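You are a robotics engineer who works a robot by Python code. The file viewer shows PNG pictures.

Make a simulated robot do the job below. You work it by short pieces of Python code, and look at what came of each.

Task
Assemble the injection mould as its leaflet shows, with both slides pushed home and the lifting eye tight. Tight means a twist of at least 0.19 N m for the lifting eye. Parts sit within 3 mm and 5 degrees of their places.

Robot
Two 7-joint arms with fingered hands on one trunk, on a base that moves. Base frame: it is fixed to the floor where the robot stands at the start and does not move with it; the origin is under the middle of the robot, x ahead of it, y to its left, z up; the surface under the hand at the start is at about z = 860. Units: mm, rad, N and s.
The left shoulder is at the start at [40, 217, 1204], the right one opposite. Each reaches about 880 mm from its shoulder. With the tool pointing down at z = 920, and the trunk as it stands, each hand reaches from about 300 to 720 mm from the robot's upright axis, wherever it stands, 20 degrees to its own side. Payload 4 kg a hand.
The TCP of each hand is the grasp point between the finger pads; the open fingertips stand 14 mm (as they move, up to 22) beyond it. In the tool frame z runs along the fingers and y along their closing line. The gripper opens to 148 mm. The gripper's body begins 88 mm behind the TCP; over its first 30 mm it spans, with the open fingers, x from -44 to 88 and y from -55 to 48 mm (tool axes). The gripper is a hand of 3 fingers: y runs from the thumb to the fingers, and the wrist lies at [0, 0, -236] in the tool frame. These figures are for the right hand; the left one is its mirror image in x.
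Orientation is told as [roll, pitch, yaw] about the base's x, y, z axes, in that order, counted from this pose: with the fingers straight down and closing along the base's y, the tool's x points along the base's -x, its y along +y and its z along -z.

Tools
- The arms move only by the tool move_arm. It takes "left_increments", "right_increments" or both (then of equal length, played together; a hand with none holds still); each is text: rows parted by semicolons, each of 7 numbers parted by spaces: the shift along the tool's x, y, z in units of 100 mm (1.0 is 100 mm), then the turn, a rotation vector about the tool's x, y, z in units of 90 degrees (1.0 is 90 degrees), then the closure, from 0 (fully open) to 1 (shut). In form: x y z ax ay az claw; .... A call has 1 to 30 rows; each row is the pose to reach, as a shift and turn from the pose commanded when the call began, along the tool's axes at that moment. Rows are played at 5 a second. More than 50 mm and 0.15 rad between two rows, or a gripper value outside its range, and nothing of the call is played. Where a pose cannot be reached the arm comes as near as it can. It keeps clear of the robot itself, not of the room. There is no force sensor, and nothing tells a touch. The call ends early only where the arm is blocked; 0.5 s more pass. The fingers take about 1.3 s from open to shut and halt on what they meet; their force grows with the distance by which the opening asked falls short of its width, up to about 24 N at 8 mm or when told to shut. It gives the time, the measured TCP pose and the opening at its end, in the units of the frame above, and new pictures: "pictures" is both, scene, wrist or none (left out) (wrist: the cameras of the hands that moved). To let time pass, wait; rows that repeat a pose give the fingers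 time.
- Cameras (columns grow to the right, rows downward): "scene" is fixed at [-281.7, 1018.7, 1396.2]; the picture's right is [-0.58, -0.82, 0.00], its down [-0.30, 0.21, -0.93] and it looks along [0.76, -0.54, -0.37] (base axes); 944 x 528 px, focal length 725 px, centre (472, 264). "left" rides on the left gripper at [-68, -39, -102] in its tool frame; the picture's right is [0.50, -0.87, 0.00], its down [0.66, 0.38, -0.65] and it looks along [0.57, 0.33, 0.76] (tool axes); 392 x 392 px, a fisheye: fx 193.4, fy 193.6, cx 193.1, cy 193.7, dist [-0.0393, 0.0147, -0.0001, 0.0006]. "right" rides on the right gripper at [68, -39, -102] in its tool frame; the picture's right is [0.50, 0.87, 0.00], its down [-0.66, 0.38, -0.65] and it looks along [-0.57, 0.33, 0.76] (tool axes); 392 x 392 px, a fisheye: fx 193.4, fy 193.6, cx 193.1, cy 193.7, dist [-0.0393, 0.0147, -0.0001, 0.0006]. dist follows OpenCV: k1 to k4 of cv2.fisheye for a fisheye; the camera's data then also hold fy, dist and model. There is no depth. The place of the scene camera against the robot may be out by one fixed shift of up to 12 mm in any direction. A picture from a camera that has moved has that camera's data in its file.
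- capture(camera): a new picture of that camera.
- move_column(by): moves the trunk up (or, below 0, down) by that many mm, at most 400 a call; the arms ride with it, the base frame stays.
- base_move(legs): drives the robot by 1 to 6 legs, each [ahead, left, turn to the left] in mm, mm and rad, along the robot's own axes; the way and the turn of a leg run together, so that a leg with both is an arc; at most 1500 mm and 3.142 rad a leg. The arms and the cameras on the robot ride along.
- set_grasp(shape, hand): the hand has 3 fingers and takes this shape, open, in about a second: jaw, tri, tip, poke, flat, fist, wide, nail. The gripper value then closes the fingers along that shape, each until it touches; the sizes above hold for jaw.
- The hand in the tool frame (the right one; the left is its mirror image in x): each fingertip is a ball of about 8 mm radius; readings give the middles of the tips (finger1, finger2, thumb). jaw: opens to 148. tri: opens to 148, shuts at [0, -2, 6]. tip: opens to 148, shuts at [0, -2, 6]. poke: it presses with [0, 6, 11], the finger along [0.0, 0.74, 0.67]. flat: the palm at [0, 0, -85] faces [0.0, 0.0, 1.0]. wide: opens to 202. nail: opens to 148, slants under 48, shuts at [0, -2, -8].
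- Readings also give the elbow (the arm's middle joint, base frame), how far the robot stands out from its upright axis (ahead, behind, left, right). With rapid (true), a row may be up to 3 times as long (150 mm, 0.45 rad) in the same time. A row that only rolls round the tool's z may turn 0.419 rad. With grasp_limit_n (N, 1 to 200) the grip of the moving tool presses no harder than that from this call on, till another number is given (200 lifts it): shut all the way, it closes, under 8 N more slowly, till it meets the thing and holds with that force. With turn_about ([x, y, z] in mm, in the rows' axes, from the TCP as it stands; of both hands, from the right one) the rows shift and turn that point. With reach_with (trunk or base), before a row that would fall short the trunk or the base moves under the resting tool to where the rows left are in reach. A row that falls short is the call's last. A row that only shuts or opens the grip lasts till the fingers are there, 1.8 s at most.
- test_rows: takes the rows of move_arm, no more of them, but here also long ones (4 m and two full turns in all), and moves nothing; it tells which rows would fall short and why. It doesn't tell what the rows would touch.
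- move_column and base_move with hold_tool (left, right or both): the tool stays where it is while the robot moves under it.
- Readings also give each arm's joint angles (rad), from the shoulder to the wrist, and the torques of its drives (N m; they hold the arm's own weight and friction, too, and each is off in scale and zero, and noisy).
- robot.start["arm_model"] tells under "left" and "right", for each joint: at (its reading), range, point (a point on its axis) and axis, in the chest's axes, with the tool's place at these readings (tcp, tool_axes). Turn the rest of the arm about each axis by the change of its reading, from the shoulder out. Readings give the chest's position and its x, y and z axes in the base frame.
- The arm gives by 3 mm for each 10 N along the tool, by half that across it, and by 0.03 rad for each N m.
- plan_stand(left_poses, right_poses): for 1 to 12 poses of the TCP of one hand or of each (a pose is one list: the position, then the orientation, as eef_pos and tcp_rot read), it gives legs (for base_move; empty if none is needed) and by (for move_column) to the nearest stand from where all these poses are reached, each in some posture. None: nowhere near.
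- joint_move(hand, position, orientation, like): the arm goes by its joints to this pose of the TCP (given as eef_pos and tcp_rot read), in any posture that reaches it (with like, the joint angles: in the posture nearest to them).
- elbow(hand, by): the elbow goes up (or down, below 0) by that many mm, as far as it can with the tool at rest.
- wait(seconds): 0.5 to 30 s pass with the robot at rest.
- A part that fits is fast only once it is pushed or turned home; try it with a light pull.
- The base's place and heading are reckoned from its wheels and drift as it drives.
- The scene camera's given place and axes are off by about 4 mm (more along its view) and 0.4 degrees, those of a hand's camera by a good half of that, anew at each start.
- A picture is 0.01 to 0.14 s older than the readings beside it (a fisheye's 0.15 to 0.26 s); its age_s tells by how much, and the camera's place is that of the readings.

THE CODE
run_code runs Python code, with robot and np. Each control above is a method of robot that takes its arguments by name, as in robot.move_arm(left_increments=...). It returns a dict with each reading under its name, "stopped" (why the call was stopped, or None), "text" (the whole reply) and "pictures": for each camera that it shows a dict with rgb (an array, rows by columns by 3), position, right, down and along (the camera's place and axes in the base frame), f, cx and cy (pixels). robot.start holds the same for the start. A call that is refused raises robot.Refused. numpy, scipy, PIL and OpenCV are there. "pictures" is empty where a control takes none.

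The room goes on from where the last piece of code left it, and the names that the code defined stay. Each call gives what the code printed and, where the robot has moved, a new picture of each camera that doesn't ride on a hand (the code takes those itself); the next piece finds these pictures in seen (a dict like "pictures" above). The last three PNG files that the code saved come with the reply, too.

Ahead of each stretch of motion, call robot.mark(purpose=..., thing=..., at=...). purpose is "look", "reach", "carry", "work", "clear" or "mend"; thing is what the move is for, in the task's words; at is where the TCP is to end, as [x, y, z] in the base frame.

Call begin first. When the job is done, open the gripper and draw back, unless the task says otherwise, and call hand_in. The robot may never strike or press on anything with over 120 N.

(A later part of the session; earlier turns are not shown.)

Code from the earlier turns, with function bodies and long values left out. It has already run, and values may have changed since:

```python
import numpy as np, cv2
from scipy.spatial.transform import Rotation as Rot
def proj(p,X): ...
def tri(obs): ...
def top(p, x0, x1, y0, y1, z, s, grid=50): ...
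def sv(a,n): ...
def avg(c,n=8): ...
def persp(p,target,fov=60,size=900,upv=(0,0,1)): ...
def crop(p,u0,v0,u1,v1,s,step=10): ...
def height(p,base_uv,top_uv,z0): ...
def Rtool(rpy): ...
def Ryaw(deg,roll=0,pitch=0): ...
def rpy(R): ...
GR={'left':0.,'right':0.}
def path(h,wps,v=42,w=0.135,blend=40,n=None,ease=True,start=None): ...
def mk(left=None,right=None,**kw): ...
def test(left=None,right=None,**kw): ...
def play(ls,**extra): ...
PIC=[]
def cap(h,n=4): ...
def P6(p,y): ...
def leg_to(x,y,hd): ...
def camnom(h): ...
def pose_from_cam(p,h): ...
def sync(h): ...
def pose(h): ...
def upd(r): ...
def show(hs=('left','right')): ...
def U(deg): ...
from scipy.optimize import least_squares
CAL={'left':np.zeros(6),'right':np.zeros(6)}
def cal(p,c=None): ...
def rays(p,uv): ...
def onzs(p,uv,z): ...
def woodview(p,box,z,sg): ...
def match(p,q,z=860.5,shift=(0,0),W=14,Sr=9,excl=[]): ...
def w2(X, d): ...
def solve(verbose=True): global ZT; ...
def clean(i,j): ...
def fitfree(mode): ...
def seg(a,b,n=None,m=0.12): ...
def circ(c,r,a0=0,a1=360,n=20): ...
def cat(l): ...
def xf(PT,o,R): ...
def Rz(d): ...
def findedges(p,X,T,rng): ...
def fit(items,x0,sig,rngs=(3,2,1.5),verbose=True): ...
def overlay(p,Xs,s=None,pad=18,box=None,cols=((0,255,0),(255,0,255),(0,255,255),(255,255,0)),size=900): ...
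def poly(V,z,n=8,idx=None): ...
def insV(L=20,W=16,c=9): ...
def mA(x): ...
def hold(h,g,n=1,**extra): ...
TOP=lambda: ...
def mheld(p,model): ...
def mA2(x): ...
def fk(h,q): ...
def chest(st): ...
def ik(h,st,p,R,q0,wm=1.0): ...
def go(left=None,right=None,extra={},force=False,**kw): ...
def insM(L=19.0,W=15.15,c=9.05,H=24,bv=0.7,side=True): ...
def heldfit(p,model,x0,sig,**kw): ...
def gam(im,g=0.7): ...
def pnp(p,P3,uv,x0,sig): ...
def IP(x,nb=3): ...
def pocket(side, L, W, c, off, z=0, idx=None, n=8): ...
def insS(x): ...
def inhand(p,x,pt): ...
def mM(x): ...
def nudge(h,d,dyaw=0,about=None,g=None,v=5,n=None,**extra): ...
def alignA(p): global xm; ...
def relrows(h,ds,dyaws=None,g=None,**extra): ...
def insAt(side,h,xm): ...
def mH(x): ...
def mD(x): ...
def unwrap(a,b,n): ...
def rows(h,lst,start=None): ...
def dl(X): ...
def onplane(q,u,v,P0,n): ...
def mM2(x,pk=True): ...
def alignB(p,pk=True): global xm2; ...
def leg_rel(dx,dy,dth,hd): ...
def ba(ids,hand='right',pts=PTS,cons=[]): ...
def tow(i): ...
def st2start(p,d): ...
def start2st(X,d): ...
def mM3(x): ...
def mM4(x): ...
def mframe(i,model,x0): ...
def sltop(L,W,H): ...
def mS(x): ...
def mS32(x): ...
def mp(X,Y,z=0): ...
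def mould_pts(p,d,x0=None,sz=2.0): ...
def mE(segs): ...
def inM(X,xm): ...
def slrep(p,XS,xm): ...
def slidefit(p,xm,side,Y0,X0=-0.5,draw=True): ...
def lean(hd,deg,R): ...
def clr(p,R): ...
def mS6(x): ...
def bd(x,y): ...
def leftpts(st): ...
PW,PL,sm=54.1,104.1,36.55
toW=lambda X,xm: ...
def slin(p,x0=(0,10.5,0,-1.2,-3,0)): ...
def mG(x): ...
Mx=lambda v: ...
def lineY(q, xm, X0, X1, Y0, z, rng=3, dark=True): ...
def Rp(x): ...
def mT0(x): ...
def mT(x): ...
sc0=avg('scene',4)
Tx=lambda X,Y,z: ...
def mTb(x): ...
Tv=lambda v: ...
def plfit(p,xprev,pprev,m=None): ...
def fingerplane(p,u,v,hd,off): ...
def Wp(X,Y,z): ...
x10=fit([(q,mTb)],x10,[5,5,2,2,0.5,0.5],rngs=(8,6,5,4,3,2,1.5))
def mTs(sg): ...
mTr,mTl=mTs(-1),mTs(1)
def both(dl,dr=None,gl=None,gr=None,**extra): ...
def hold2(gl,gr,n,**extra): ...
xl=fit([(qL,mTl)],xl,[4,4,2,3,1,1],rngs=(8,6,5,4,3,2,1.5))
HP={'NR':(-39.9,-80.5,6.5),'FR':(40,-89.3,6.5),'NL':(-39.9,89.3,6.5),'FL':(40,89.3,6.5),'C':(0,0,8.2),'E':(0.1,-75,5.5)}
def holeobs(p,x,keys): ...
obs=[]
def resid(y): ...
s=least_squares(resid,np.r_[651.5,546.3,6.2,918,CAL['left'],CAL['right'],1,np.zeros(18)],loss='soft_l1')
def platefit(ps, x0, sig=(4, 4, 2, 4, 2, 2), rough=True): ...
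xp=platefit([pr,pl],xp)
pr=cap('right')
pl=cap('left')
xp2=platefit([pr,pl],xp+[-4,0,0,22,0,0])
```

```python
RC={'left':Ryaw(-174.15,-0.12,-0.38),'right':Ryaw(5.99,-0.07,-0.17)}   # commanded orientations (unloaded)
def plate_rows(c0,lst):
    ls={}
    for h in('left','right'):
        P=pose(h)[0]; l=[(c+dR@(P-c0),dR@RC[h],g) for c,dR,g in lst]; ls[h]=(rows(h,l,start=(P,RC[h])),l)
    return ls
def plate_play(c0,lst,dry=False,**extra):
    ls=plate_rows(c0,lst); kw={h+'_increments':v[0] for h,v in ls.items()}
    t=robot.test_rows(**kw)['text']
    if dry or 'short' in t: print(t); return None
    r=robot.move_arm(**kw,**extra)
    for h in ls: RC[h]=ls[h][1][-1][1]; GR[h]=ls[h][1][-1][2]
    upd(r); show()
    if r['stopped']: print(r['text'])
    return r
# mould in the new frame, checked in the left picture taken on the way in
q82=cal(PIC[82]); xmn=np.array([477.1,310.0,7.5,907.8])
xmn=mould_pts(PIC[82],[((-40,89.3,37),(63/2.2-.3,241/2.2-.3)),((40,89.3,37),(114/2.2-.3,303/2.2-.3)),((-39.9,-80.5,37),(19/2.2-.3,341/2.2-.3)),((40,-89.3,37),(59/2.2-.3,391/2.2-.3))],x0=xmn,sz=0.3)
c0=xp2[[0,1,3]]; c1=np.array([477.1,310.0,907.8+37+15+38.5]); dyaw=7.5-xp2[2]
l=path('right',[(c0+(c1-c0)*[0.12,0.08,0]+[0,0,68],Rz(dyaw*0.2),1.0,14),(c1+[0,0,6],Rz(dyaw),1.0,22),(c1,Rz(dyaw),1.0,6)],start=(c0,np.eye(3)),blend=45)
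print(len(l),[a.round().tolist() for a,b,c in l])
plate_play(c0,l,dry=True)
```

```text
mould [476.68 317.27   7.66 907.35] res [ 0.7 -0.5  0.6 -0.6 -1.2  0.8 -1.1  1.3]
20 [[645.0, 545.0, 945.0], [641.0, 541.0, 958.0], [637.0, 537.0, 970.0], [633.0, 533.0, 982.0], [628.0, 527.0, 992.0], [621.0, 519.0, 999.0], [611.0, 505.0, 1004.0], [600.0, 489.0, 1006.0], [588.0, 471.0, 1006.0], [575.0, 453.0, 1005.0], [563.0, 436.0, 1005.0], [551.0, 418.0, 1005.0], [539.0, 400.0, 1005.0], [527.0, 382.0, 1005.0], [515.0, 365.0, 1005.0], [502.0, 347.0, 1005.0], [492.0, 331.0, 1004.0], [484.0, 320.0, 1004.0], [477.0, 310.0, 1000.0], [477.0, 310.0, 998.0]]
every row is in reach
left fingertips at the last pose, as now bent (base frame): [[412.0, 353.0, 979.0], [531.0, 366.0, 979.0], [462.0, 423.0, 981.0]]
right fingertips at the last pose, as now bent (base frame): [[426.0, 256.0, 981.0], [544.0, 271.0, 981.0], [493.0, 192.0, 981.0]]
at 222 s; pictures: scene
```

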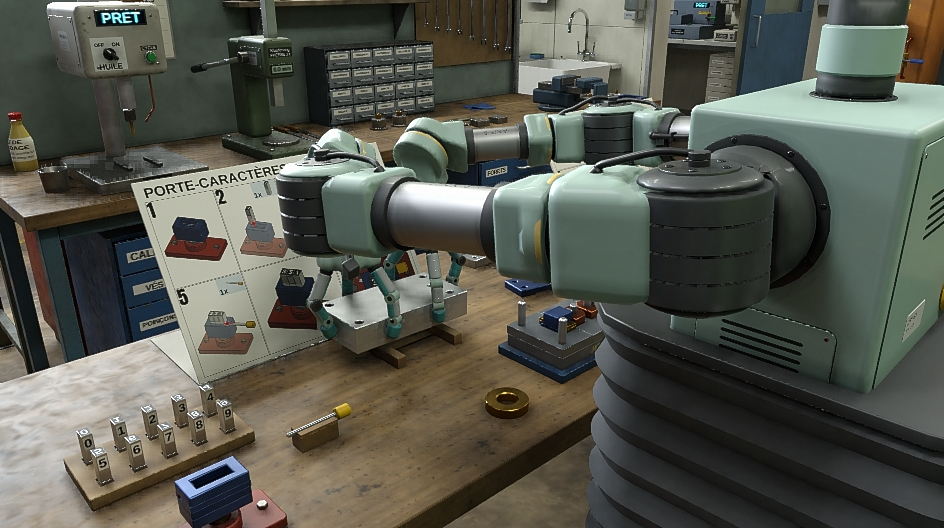

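```python
c1=np.array([477.0,311.5,907.8+37+14+38.5])
l=path('right',[(c0+(c1-c0)*[0.12,0.08,0]+[0,0,71],Rz(dyaw*0.2),1.0,14),(c1+[0,0,11],Rz(dyaw),1.0,22),(c1,Rz(dyaw),1.0,6)],start=(c0,np.eye(3)),blend=45)
plate_play(c0,l)
pr=cap('right'); pl=cap('left'); xp3=platefit([pr,pl],np.array([c1[0],c1[1],7.5,c1[2],0,0]))
xmn=np.array([477.1,311,7.5,907.8])
mB=mE([((-PW,-100),(-PW,100)),((-50,PL),(50,PL)),((-50,-PL),(50,-PL))])
sv(gam(np.hstack([overlay(cal(pl),[mTl(xp3)[0],mB(xmn)[0]],box=(0,0,392,392),size=900),overlay(cal(pr),[mTr(xp3)[0],mB(xmn)[0]],box=(0,0,392,392),size=900)])),'a.png')
```

```text
left [467.93 382.08 983.93] read [468.5 381.9 983. ] rpy [  -0.55   -0.17 -173.47] w 94.1 
  tips [[-58.5, 26.7, 8.7], [62.2, 27.8, 8.3], [0.3, -37.7, 5.7]] r [64.31 68.13 37.7 ] 
  q [1.52, 0.04, -1.49, 1.71, -2.3, 2.04, 2.5] tq [18.93, 3.73, 6.67, 0.52, 0.23, 2.09, -0.01] elb [414.5, 656.3, 1202.5]
right [487.77 236.15 982.53] read [487.9 234.8 983.5] rpy [-0.11  0.17  7.31] w 95.3 
  tips [[58.4, 30.3, 6.9], [-60.3, 30.4, 7.2], [0.1, -39.2, 5.5]] r [65.79 67.53 39.2 ] 
  q [1.55, 0.89, -1.52, 2.16, -2.22, 1.97, 2.24] tq [16.64, 4.91, 7.52, -2.64, -0.96, 1.46, 0.04] elb [416.1, -34.1, 1211.2]
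t 226.8 base [46.4, 388.8, 0.165] chest [52.6, 387.7, 1216.0] stopped None
pic 93 right
pic 94 left
plate [478.29 309.26   6.97 997.81   0.48  -0.78] rms 0.34 ('right', [0.3, -73.8, -14.7]) ('left', [-1.6, 73.4, -14.5])
at 227 s; pictures: scene, a.png
```

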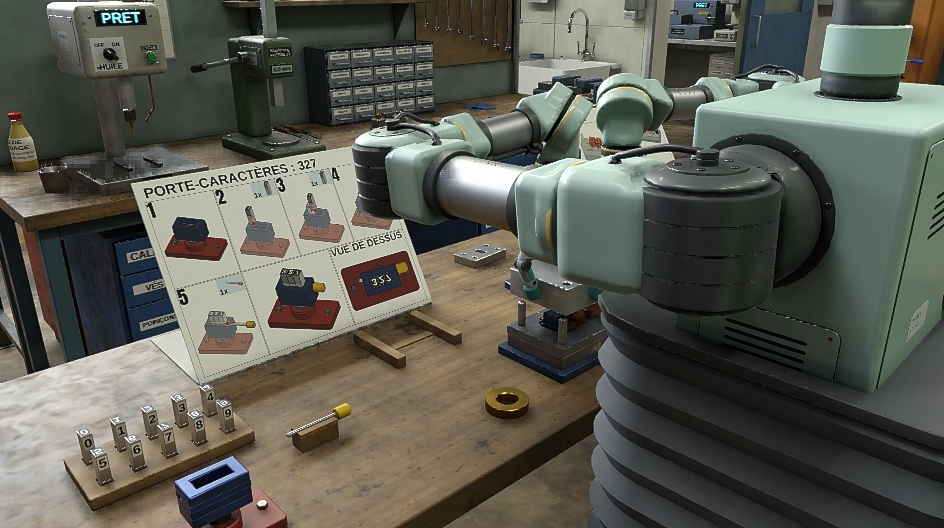

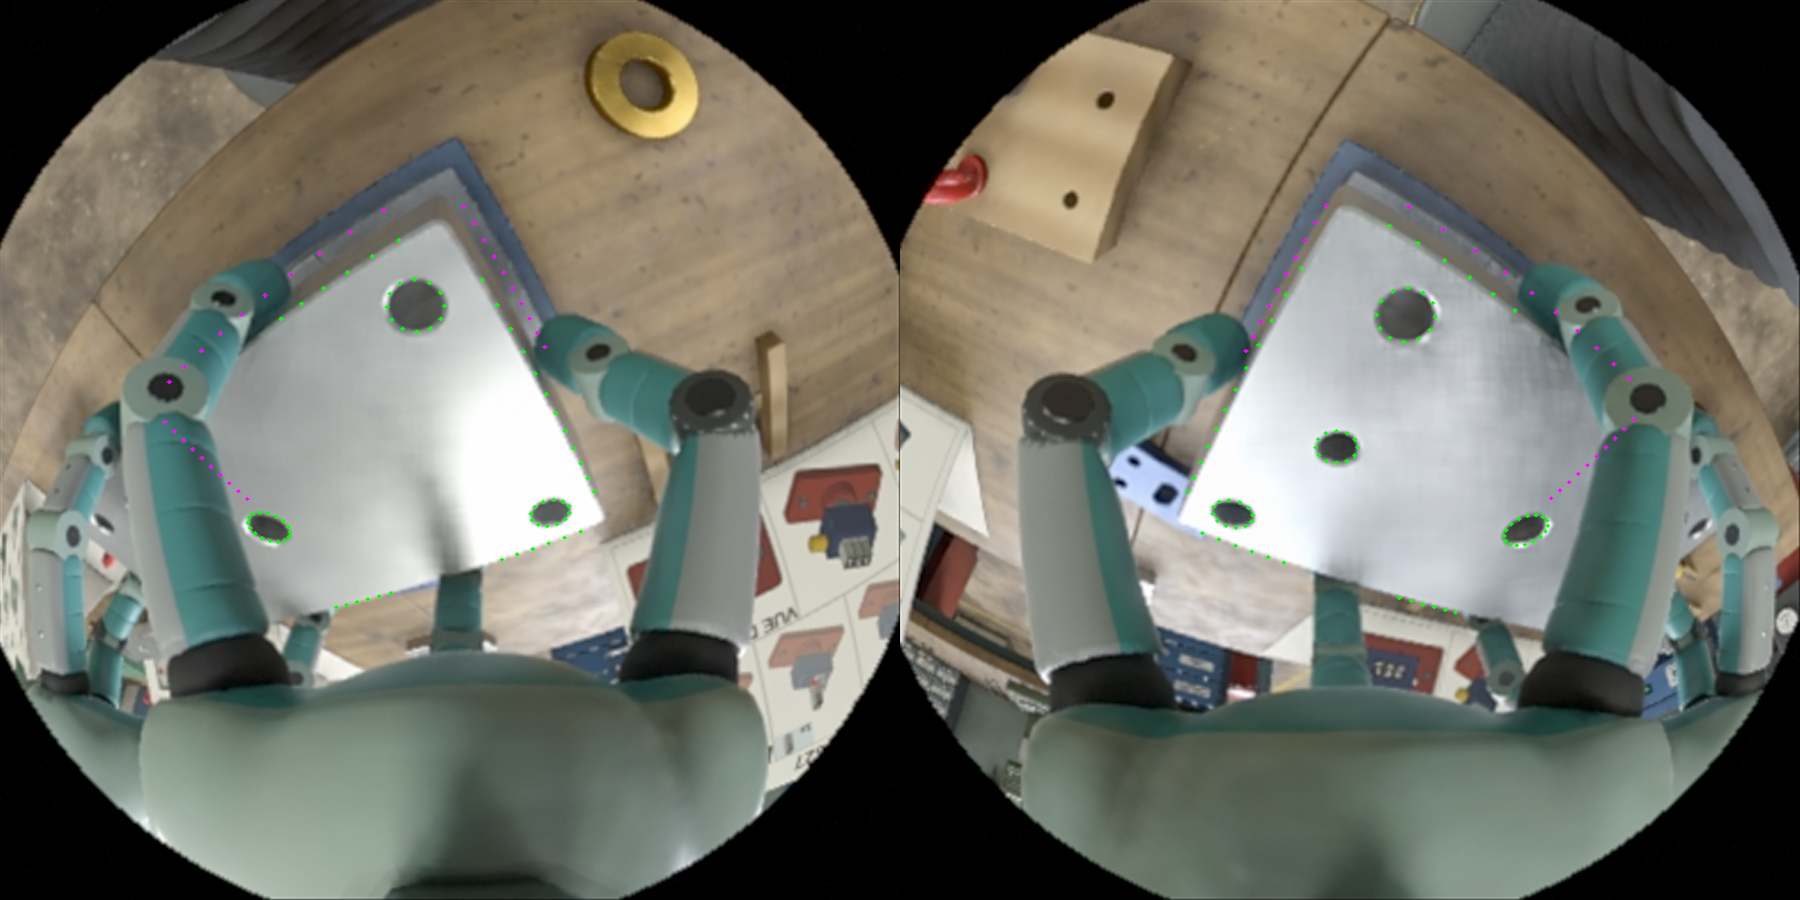

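```python
scE=sc0  # earlier scene picture (mould free)
scN=avg('scene',12)
def mScene(x):
    # x: cx,cy,yaw,z, W,L, a,b, hb(top of blue), ht(table)
    W,L,a,b,hb,ht=x[4:10]
    l=[seg([-W,-L*.6,0],[-W,L,0],14),seg([-W,L,0],[W*.6,L,0],8),seg([-a,-b*.6,ht],[-a,b,ht],14),seg([-a,b,ht],[a*.6,b,ht],8),seg([-a,-b*.6,hb],[-a,b,hb],14),seg([-a,b,hb],[a*.6,b,hb],8),seg([-W,-L*.6,hb],[-W,L,hb],14),seg([-W,L,hb],[W*.6,L,hb],8)]
    return xf(cat(l),[x[0],x[1],x[3]],Rz(x[2]))
for i in range(len(PIC)):
    if PIC[i]['hand']=='right' and i in(63,64,66,67,68,69): print(i,PIC[i]['tcp0'].round())
xo=np.array([475.4,307.6,6.87,907.8])
def blue(x,xx,near=True,far=True,left=True,right=True,Yr=(-100,100),Xr=(-55,55)):
    a,b,h=x; l=[]
    if near: l.append(seg([-a,Yr[0],h],[-a,Yr[1],h],16))
    if far: l.append(seg([a,Yr[0],h],[a,Yr[1],h],16))
    if left: l.append(seg([Xr[0],b,h],[Xr[1],b,h],10))
    if right: l.append(seg([Xr[0],-b,h],[Xr[1],-b,h],10))
    return xf(cat(l),[xx[0],xx[1],xx[3]],Rz(xx[2]))
sv(gam(np.hstack([crop(cal(pl),110,50,250,170,6.4,10),crop(cal(pr),140,50,280,170,6.4,10)])),'a.png')
sv(gam(crop(scN,490,250,620,390,7,10)),'b.png')
sv(gam(top(cal(PIC[68]),380,580,240,460,872,4.5,20)),'c.png')
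```

```text
63 [ 430.  398. 1111.]
64 [463. 403. 952.]
66 [462. 390. 927.]
67 [471. 338. 930.]
68 [ 617.  518. 1053.]
69 [617. 522. 908.]
at 227 s; pictures: a.png, b.png, c.png
```

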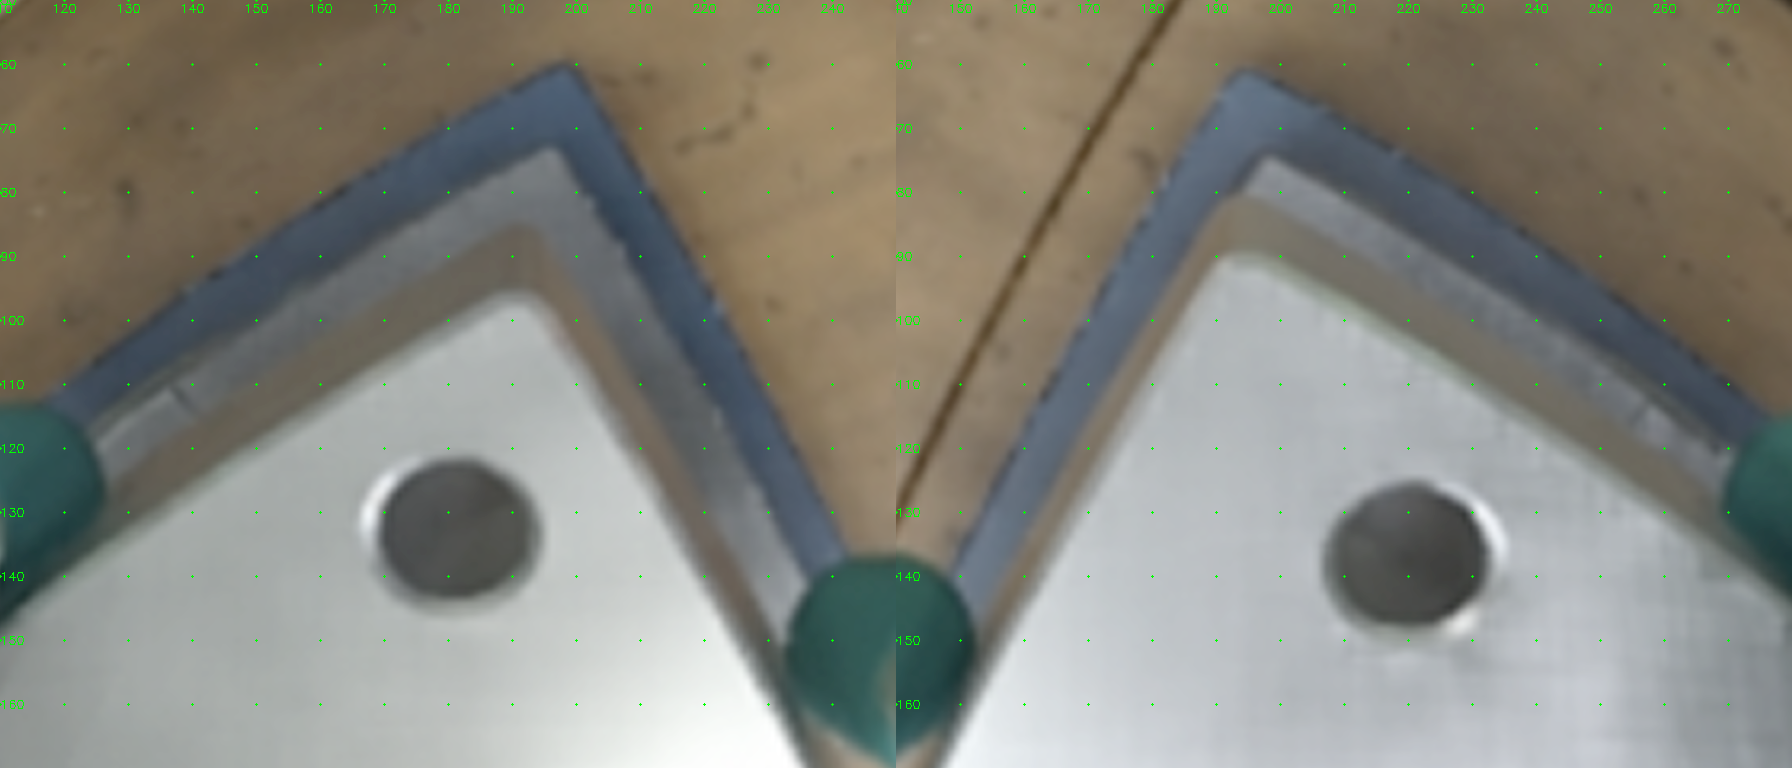

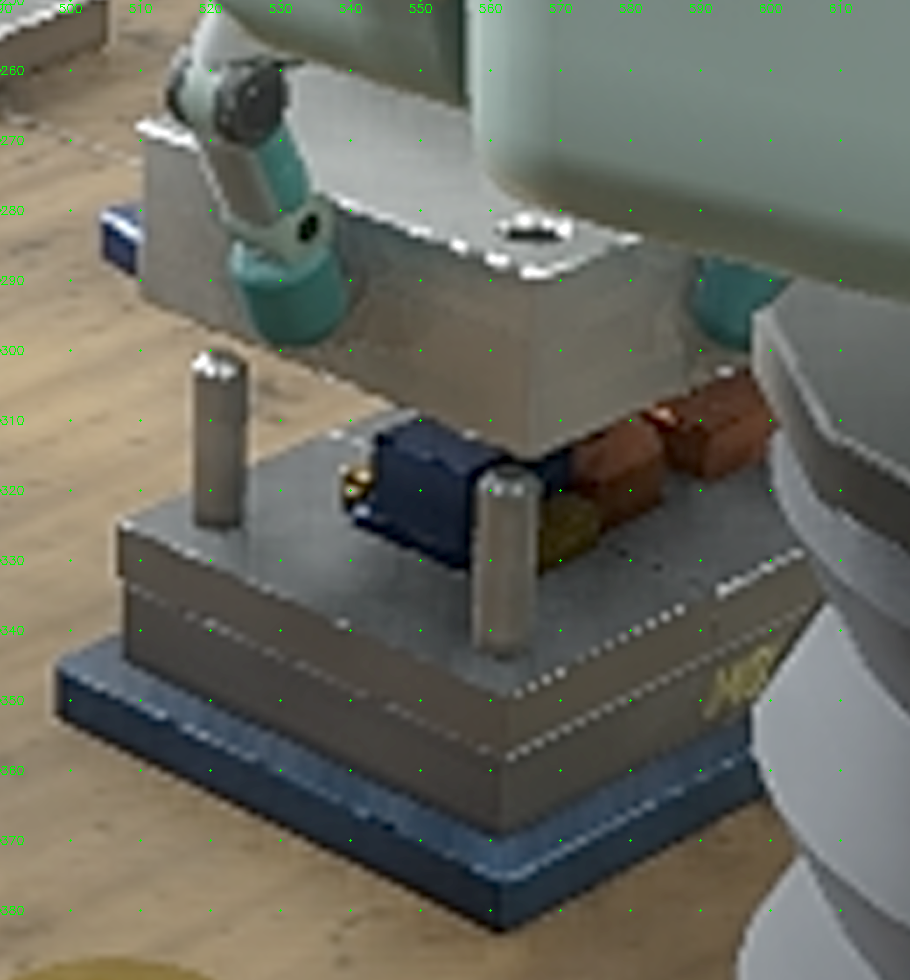

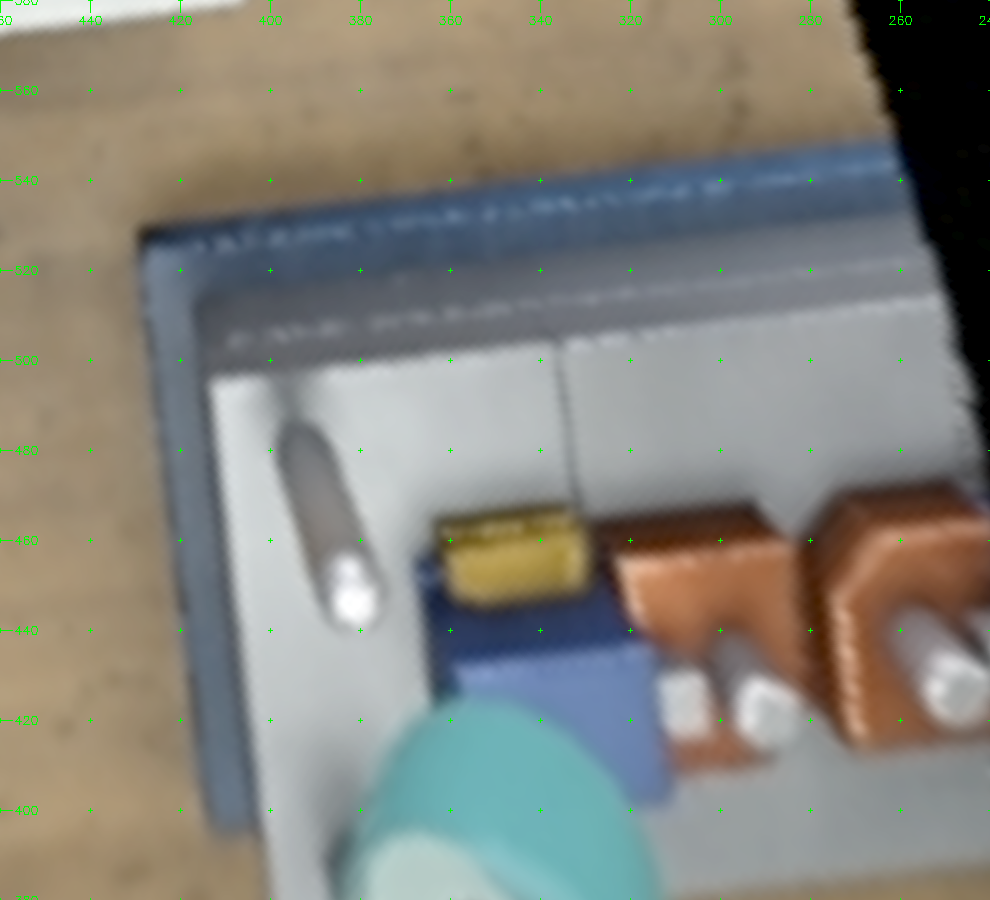

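```python
def mBase(sg):
    def m(x):
        W,L,a,b,h=x[4:9]
        l=[seg([-W,sg*L,0],[-W,sg*66,0],10),seg([-a,sg*b,h],[-a,sg*55,h],12),seg([-a,sg*b,h],[15,sg*b,h],14)]
        l.append(seg([-W,sg*L,0],[15 if sg>0 else -46,sg*L,0],12 if sg>0 else 3))
        return xf(cat(l),[x[0],x[1],x[3]],Rz(x[2]))
    return m
qr,qL=cal(pr),cal(pl)
xb=fit([(qr,mBase(-1)),(qL,mBase(1))],[476.5,313,7.5,907.8,54.7,104.9,64.7,114.9,-35.8],[4,4,2,1.5,0.3,0.5,1,1,1],rngs=(5,4,3,2,1.5))
sv(gam(np.hstack([overlay(qL,[mBase(1)(xb)[0]],box=(110,50,250,170),size=900),overlay(qr,[mBase(-1)(xb)[0]],box=(140,50,280,170),size=900)])),'a.png')
def rep(xp,xb):
    for k in('NR','FR','NL','FL'):
        X=np.array([*HP[k][:2],-38.5]); print(k,inM(Rp(xp)@X+xp[[0,1,3]],xb)-[X[0],X[1],0])
rep(xp3,xb)
# each camera alone
for pp,sg in((pr,-1),(pl,1)):
    a=platefit([pp],xp3,sig=(4,4,2,4,1,1)); b=fit([(cal(pp),mBase(sg))],xb,[4,4,2,1,0,0,0,0,0],rngs=(3,2,1.5),verbose=False); rep(a,b)
```

```text
fit [475.56 313.96   7.37 907.68  54.67 105.34  65.07 114.97 -35.89] n 87 med|r| px 0.13
NR [ 2.07 -4.4  50.42]
FR [ 2.   -4.96 51.43]
NL [ 3.26 -4.41 51.85]
FL [ 3.25 -4.97 52.93]
plate [478.68 309.78   6.9  996.8    0.29  -1.41] rms 0.19 ('right', [-0.2, -74.3, -13.9])
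NR [ 2.87 -4.02 49.12]
FR [ 2.81 -4.28 51.04]
NL [ 3.4  -4.03 49.99]
FL [ 3.37 -4.29 51.95]
plate [478.27 309.21   6.95 998.36   0.15  -0.72] rms 0.02 ('left', [-1.6, 73.5, -14.6])
NR [ 2.72 -4.72 51.55]
FR [ 2.68 -4.97 52.53]
NL [ 3.24 -4.72 52.  ]
FL [ 3.24 -4.97 53.  ]
at 227 s; pictures: a.png
```

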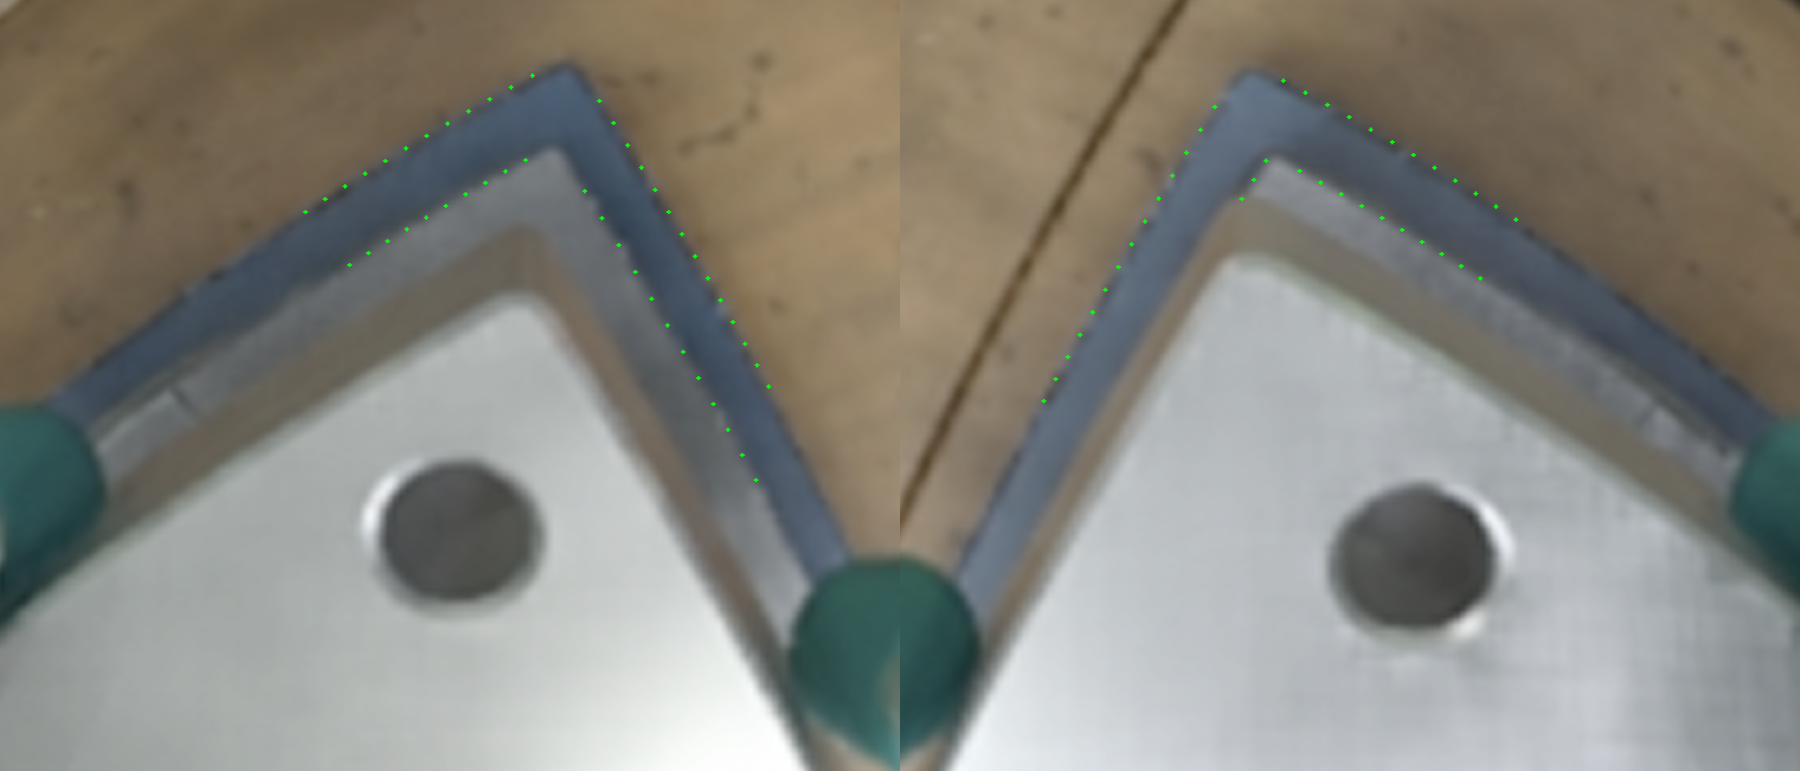

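```python
xm=xb[:4].copy()
def plate_step(xp,d,dyaw=0,tx=0,ty=0,n=4,g=1.0,fz=None,**kw):
    cb=Rp(xp)@np.array([0,0,-38.5])+xp[[0,1,3]]; M=Rz(xm[2]); l=[]
    for i in range(n):
        s=min(1,(i+1)/(n-1 if n>2 else n)); sz=(i+1)/n if fz is None else fz[i]
        dR=Rot.from_rotvec(M@np.radians([tx,ty,dyaw])*s).as_matrix()
        l.append((cb+M@np.array([d[0]*s,d[1]*s,d[2]*sz]),dR,g))
    return plate_play(cb,l,**kw)
plate_step(xp3,[-2.8,4.6,-9.5],0.3,-0.3,0.6,n=4)
def mBot(sg):
    def m(x):
        H=x[6]; l=[seg([-55,sg*103,-H],[-55,sg*62,-H],10),seg([-53,sg*105.2,-H],[-15,sg*105.2,-H],10)]
        return xf(cat(l),[x[0],x[1],x[3]],Rp(x))
    return m
def measure(xp0,xb0):
    global pr,pl,qr,qL
    pr=cap('right'); pl=cap('left'); qr,qL=cal(pr),cal(pl); xp=platefit([pr,pl],xp0)
    def mB2(sg):
        def m(x):
            W,L,a,b,h=x[4:9]
            l=[seg([-a,sg*b,h],[-a,sg*55,h],12),seg([-a,sg*b,h],[10,sg*b,h],14),seg([-W,sg*L,0],[-W,sg*66,0],10),seg([-W,sg*L,0],[-20,sg*L,0],8)]
            return xf(cat(l),[x[0],x[1],x[3]],Rz(x[2]))
        return m
    xb=fit([(qr,mB2(-1)),(qL,mB2(1))],xb0,[3,3,2,1,0,0,0,0,0],rngs=(3,2,1.5)); rep(xp,xb)
    xe=fit([(qr,mBot(-1)),(qL,mBot(1))],[*xp,38.5],[1,1,0.5,0,0,0,0],rngs=(2,1.5)); print('by bottom edges'); rep(xe[:6],xb)
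    sv(gam(np.hstack([overlay(qL,[mB2(1)(xb)[0],mBot(1)(xe)[0]],box=(110,50,250,170),size=900),overlay(qr,[mB2(-1)(xb)[0],mBot(-1)(xe)[0]],box=(140,50,280,170),size=900)])),'a.png')
    scN=avg('scene',12); sv(gam(crop(scN,490,260,620,390,7,10)),'b.png')
    return xp,xb,scN
xp4,xb4,scN=measure(xp3+[-3.3,4.2,0.3,-9.5,-0.3,0.6],xb)
```

```text
left [462.08 386.76 972.64] read [464.4 387.5 973.9] rpy [  -0.25   -0.94 -173.  ] w 94.1 
  tips [[-58.5, 26.7, 8.7], [62.2, 27.8, 8.3], [0.3, -37.7, 5.7]] r [64.31 68.13 37.7 ] 
  q [1.5, 0.06, -1.49, 1.73, -2.3, 2.03, 2.51] tq [19.19, 4.5, 6.7, 0.5, 0.32, 2.17, -0.11] elb [408.1, 663.6, 1191.2]
right [483.86 240.53 974.15] read [484.8 239.9 973.9] rpy [-0.32  0.89  7.52] w 94.8 
  tips [[58.4, 30.3, 6.9], [-60.3, 30.4, 7.2], [0.1, -39.2, 5.5]] r [65.79 67.53 39.2 ] 
  q [1.52, 0.87, -1.52, 2.16, -2.22, 1.96, 2.26] tq [16.76, 5.13, 7.82, -2.39, -0.65, 1.58, 0.01] elb [418.9, -32.5, 1207.5]
t 228.1 base [46.4, 388.8, 0.165] chest [52.7, 387.9, 1216.0] stopped None
pic 95 right
pic 96 left
plate [473.65 314.12   7.48 987.85  -0.74   0.  ] rms 0.58 ('right', [0.5, -74.1, -14.7]) ('left', [-2.0, 73.7, -14.3])
fit [474.1  314.42   7.76 908.31  54.67 105.34  65.07 114.97 -35.89] n 88 med|r| px 0.18
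NR [-0.89 -0.53 42.08]
FR [-0.93 -0.92 42.18]
NL [-0.04 -0.54 39.89]
FL [-0.04 -0.94 39.88]
fit [472.38 314.48   7.25 987.85  -0.74   0.    38.5 ] n 27 med|r| px 0.10
by bottom edges
NR [-2.41  0.16 42.08]
FR [-2.49 -0.55 42.18]
NL [-0.9   0.14 39.89]
FL [-0.9  -0.57 39.88]
at 228 s; pictures: scene, a.png, b.png
```

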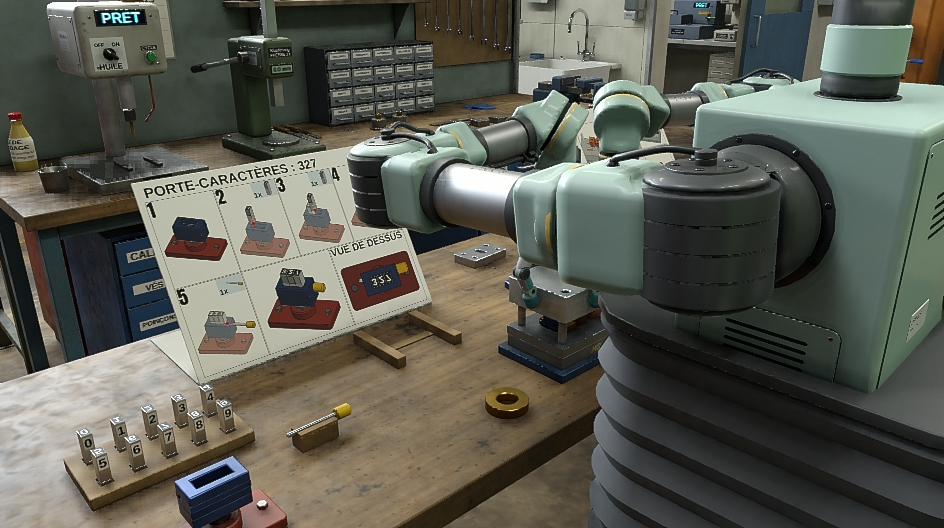

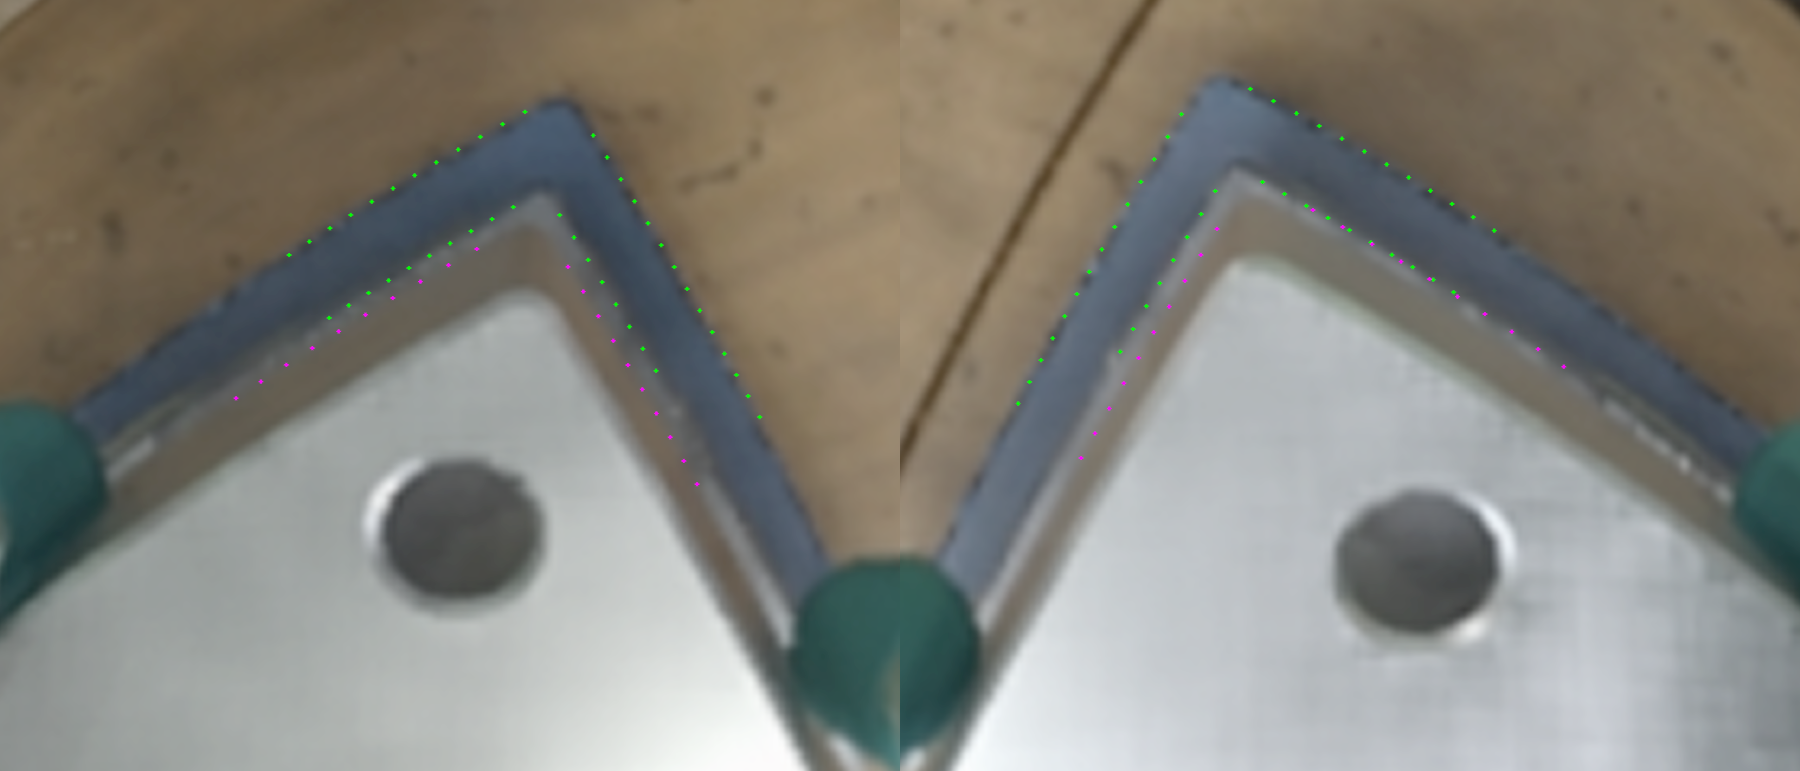

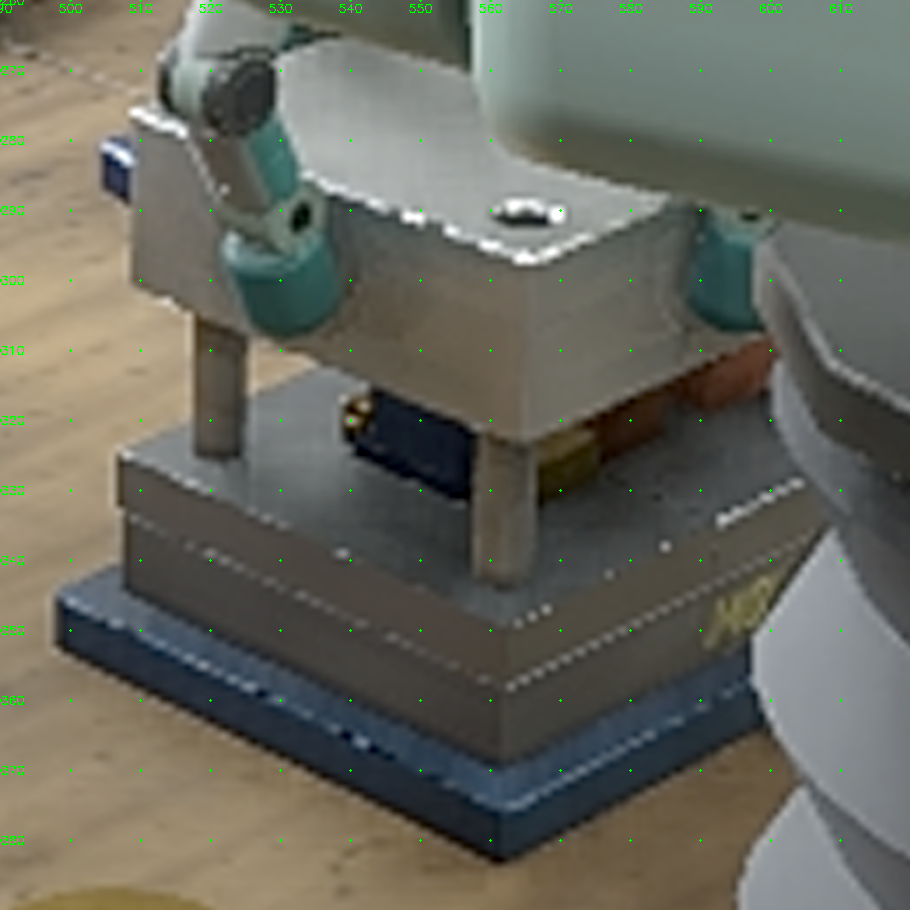

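```python
robot.mark(purpose='carry',thing='top plate (onto the pillars)',at=Wp(0,-74,24).tolist())
plate_step(xp4,[0.4,0.7,-11],0.25,0.3,0.0,n=5,fz=[0.15,0.35,0.58,0.82,1])
xp5,xb5,scN=measure(xp4+[0.3,0.7,0.25,-11,0.3,0],xb4)
```

```text
left [465.16 387.5  963.91] read [465.3 388.3 962.4] rpy [  -0.17   -0.84 -173.03] w 94.1 
  tips [[-58.6, 25.8, 8.0], [61.9, 29.2, 8.1], [0.3, -37.7, 5.7]] r [64.03 68.44 37.7 ] 
  q [1.48, 0.06, -1.49, 1.73, -2.33, 2.04, 2.5] tq [18.62, 3.43, 6.38, 1.08, 0.5, 2.3, 0.05] elb [411.9, 666.0, 1178.4]
right [485.64 240.64 962.08] read [485.6 239.7 963.8] rpy [-0.06  0.67  7.7 ] w 94.8 
  tips [[58.4, 30.3, 6.9], [-60.3, 30.4, 7.2], [0.1, -39.2, 5.5]] r [65.79 67.53 39.2 ] 
  q [1.51, 0.87, -1.52, 2.16, -2.24, 1.95, 2.26] tq [15.78, 3.8, 7.14, -1.1, -0.12, 1.58, 0.0] elb [419.0, -29.8, 1198.5]
t 229.6 base [46.4, 388.8, 0.165] chest [53.3, 386.5, 1212.1] stopped None
pic 97 right
pic 98 left
plate [476.39 314.34   7.17 977.37   0.39  -0.43] rms 0.48 ('right', [-0.1, -74.4, -14.8]) ('left', [-2.1, 73.9, -13.9])
fit [475.61 314.06   7.49 908.48  54.67 105.34  65.07 114.97 -35.89] n 86 med|r| px 0.12
NR [ 0.65  0.66 29.54]
FR [ 0.6   0.21 30.08]
NL [ 1.59  0.65 30.69]
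FL [ 1.59  0.21 31.29]
fit [475.86 314.19   6.97 977.37   0.39  -0.43  38.5 ] n 22 med|r| px 0.23
by bottom edges
NR [-0.16  0.72 29.54]
FR [-0.25  0.   30.08]
NL [ 1.36  0.71 30.69]
FL [ 1.35 -0.01 31.29]
at 230 s; pictures: scene, a.png, b.png
```

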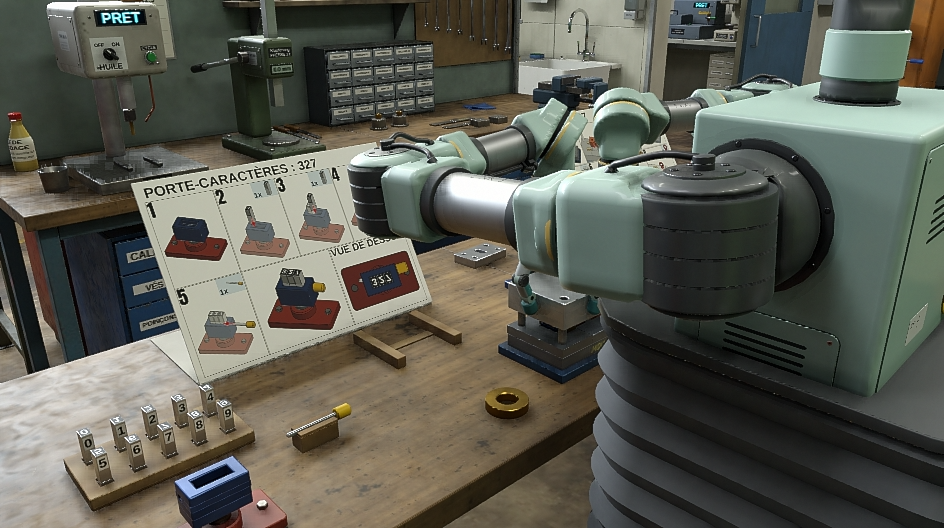

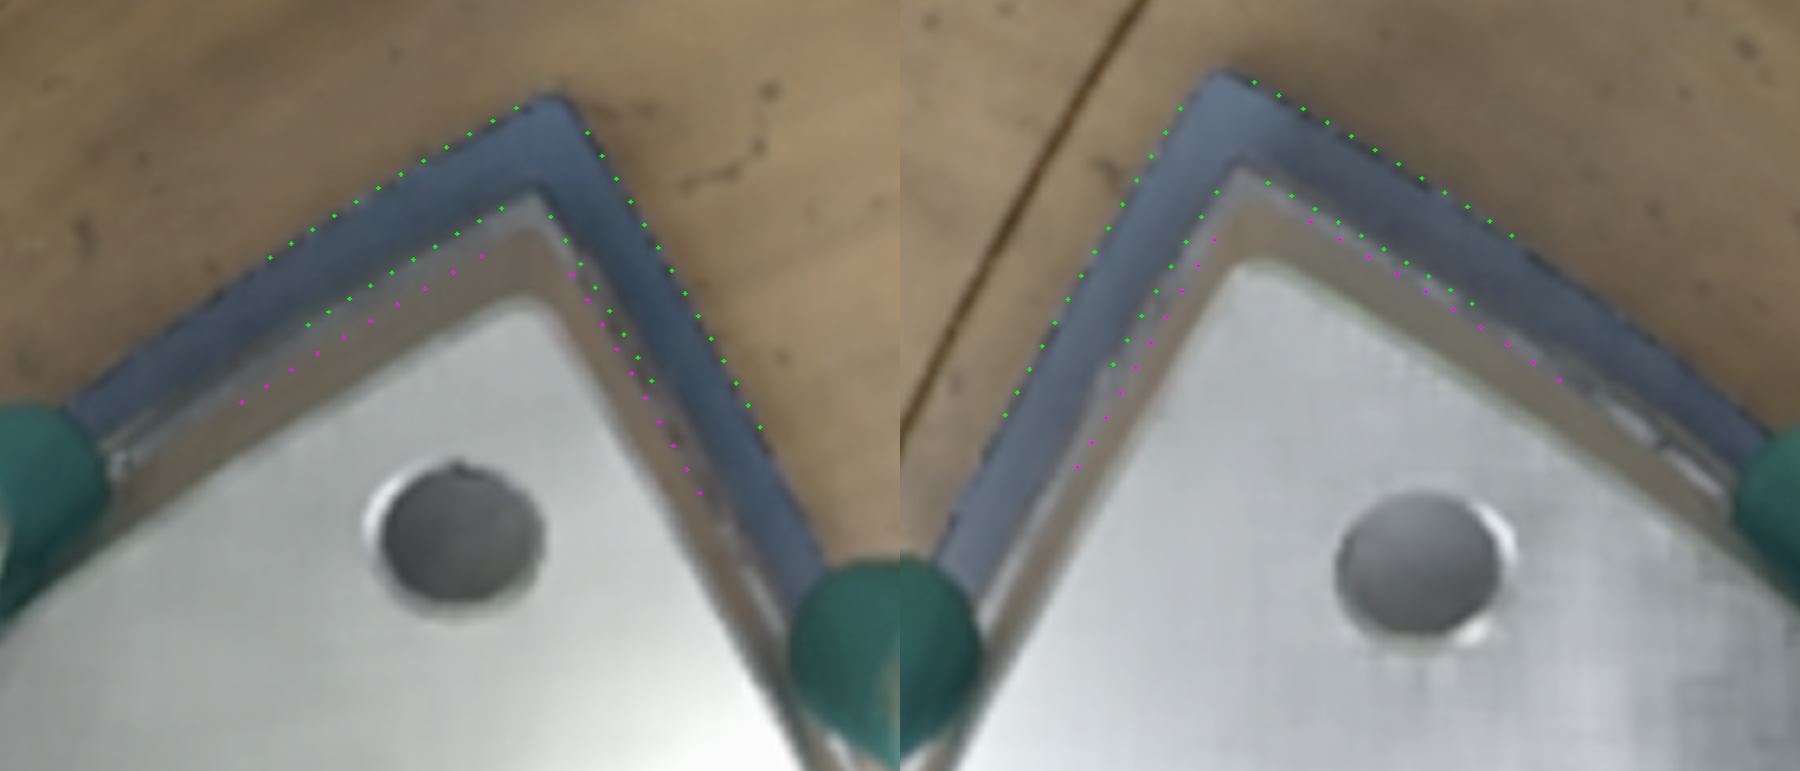

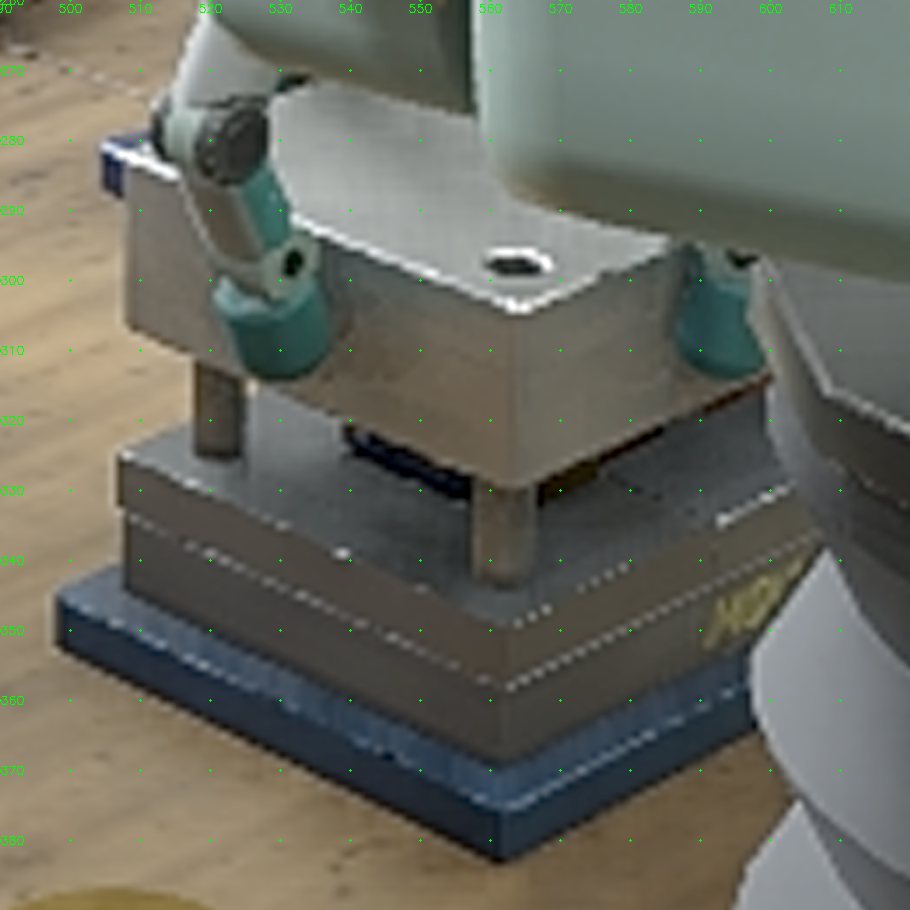

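```python
plate_step(xp5,[-0.7,-0.2,-35],0.2,-0.1,0.1,n=9,fz=[0.08,0.22,0.38,0.54,0.68,0.8,0.89,0.96,1])
xp6,xb6,scN=measure(xp5+[-0.7,-0.2,0.2,-30.5,0,0],xb5)
```

```text
left [463.25 387.21 934.98] read [463.6 386.6 933.1] rpy [   0.38   -0.59 -172.44] w 93.8 
  tips [[-57.2, 25.6, 7.4], [62.8, 28.0, 8.0], [0.3, -37.7, 5.7]] r [62.67 68.76 37.7 ] 
  q [1.42, 0.06, -1.52, 1.72, -2.37, 2.0, 2.52] tq [12.96, 3.02, 2.76, 1.23, 0.99, 2.33, -0.08] elb [406.8, 663.3, 1158.7]
right [485.9  240.79 933.89] read [485.1 241.3 934.2] rpy [0.52 0.23 7.44] w 94.1 
  tips [[58.4, 30.3, 6.9], [-59.7, 30.1, 7.1], [0.1, -39.2, 5.5]] r [65.79 66.86 39.2 ] 
  q [1.44, 0.88, -1.54, 2.15, -2.28, 1.89, 2.28] tq [10.55, 4.49, 3.79, -1.46, -0.3, 1.15, -0.14] elb [416.8, -33.4, 1179.0]
t 231.8 base [46.4, 388.8, 0.165] chest [50.9, 386.9, 1211.7] stopped None
pic 99 right
pic 100 left
plate [476.39 314.39   7.4  949.09  -0.38  -0.74] rms 0.5 ('right', [-0.2, -74.1, -15.7]) ('left', [-3.8, 74.0, -13.6])
fit [475.54 314.94   7.82 908.13  54.67 105.34  65.07 114.97 -35.89] n 88 med|r| px 0.37
NR [ 0.66 -0.62  2.47]
FR [ 0.59 -1.2   3.57]
NL [ 1.92 -0.63  1.35]
FL [ 1.91 -1.21  2.39]
fit [475.2  315.04   7.73 949.09  -0.38  -0.74  38.5 ] n 40 med|r| px 0.24
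by bottom edges
NR [ 0.03 -0.05  2.47]
FR [ 0.01 -0.18  3.57]
NL [ 0.33 -0.05  1.35]
FL [ 0.32 -0.18  2.39]
at 232 s; pictures: scene, a.png, b.png
```

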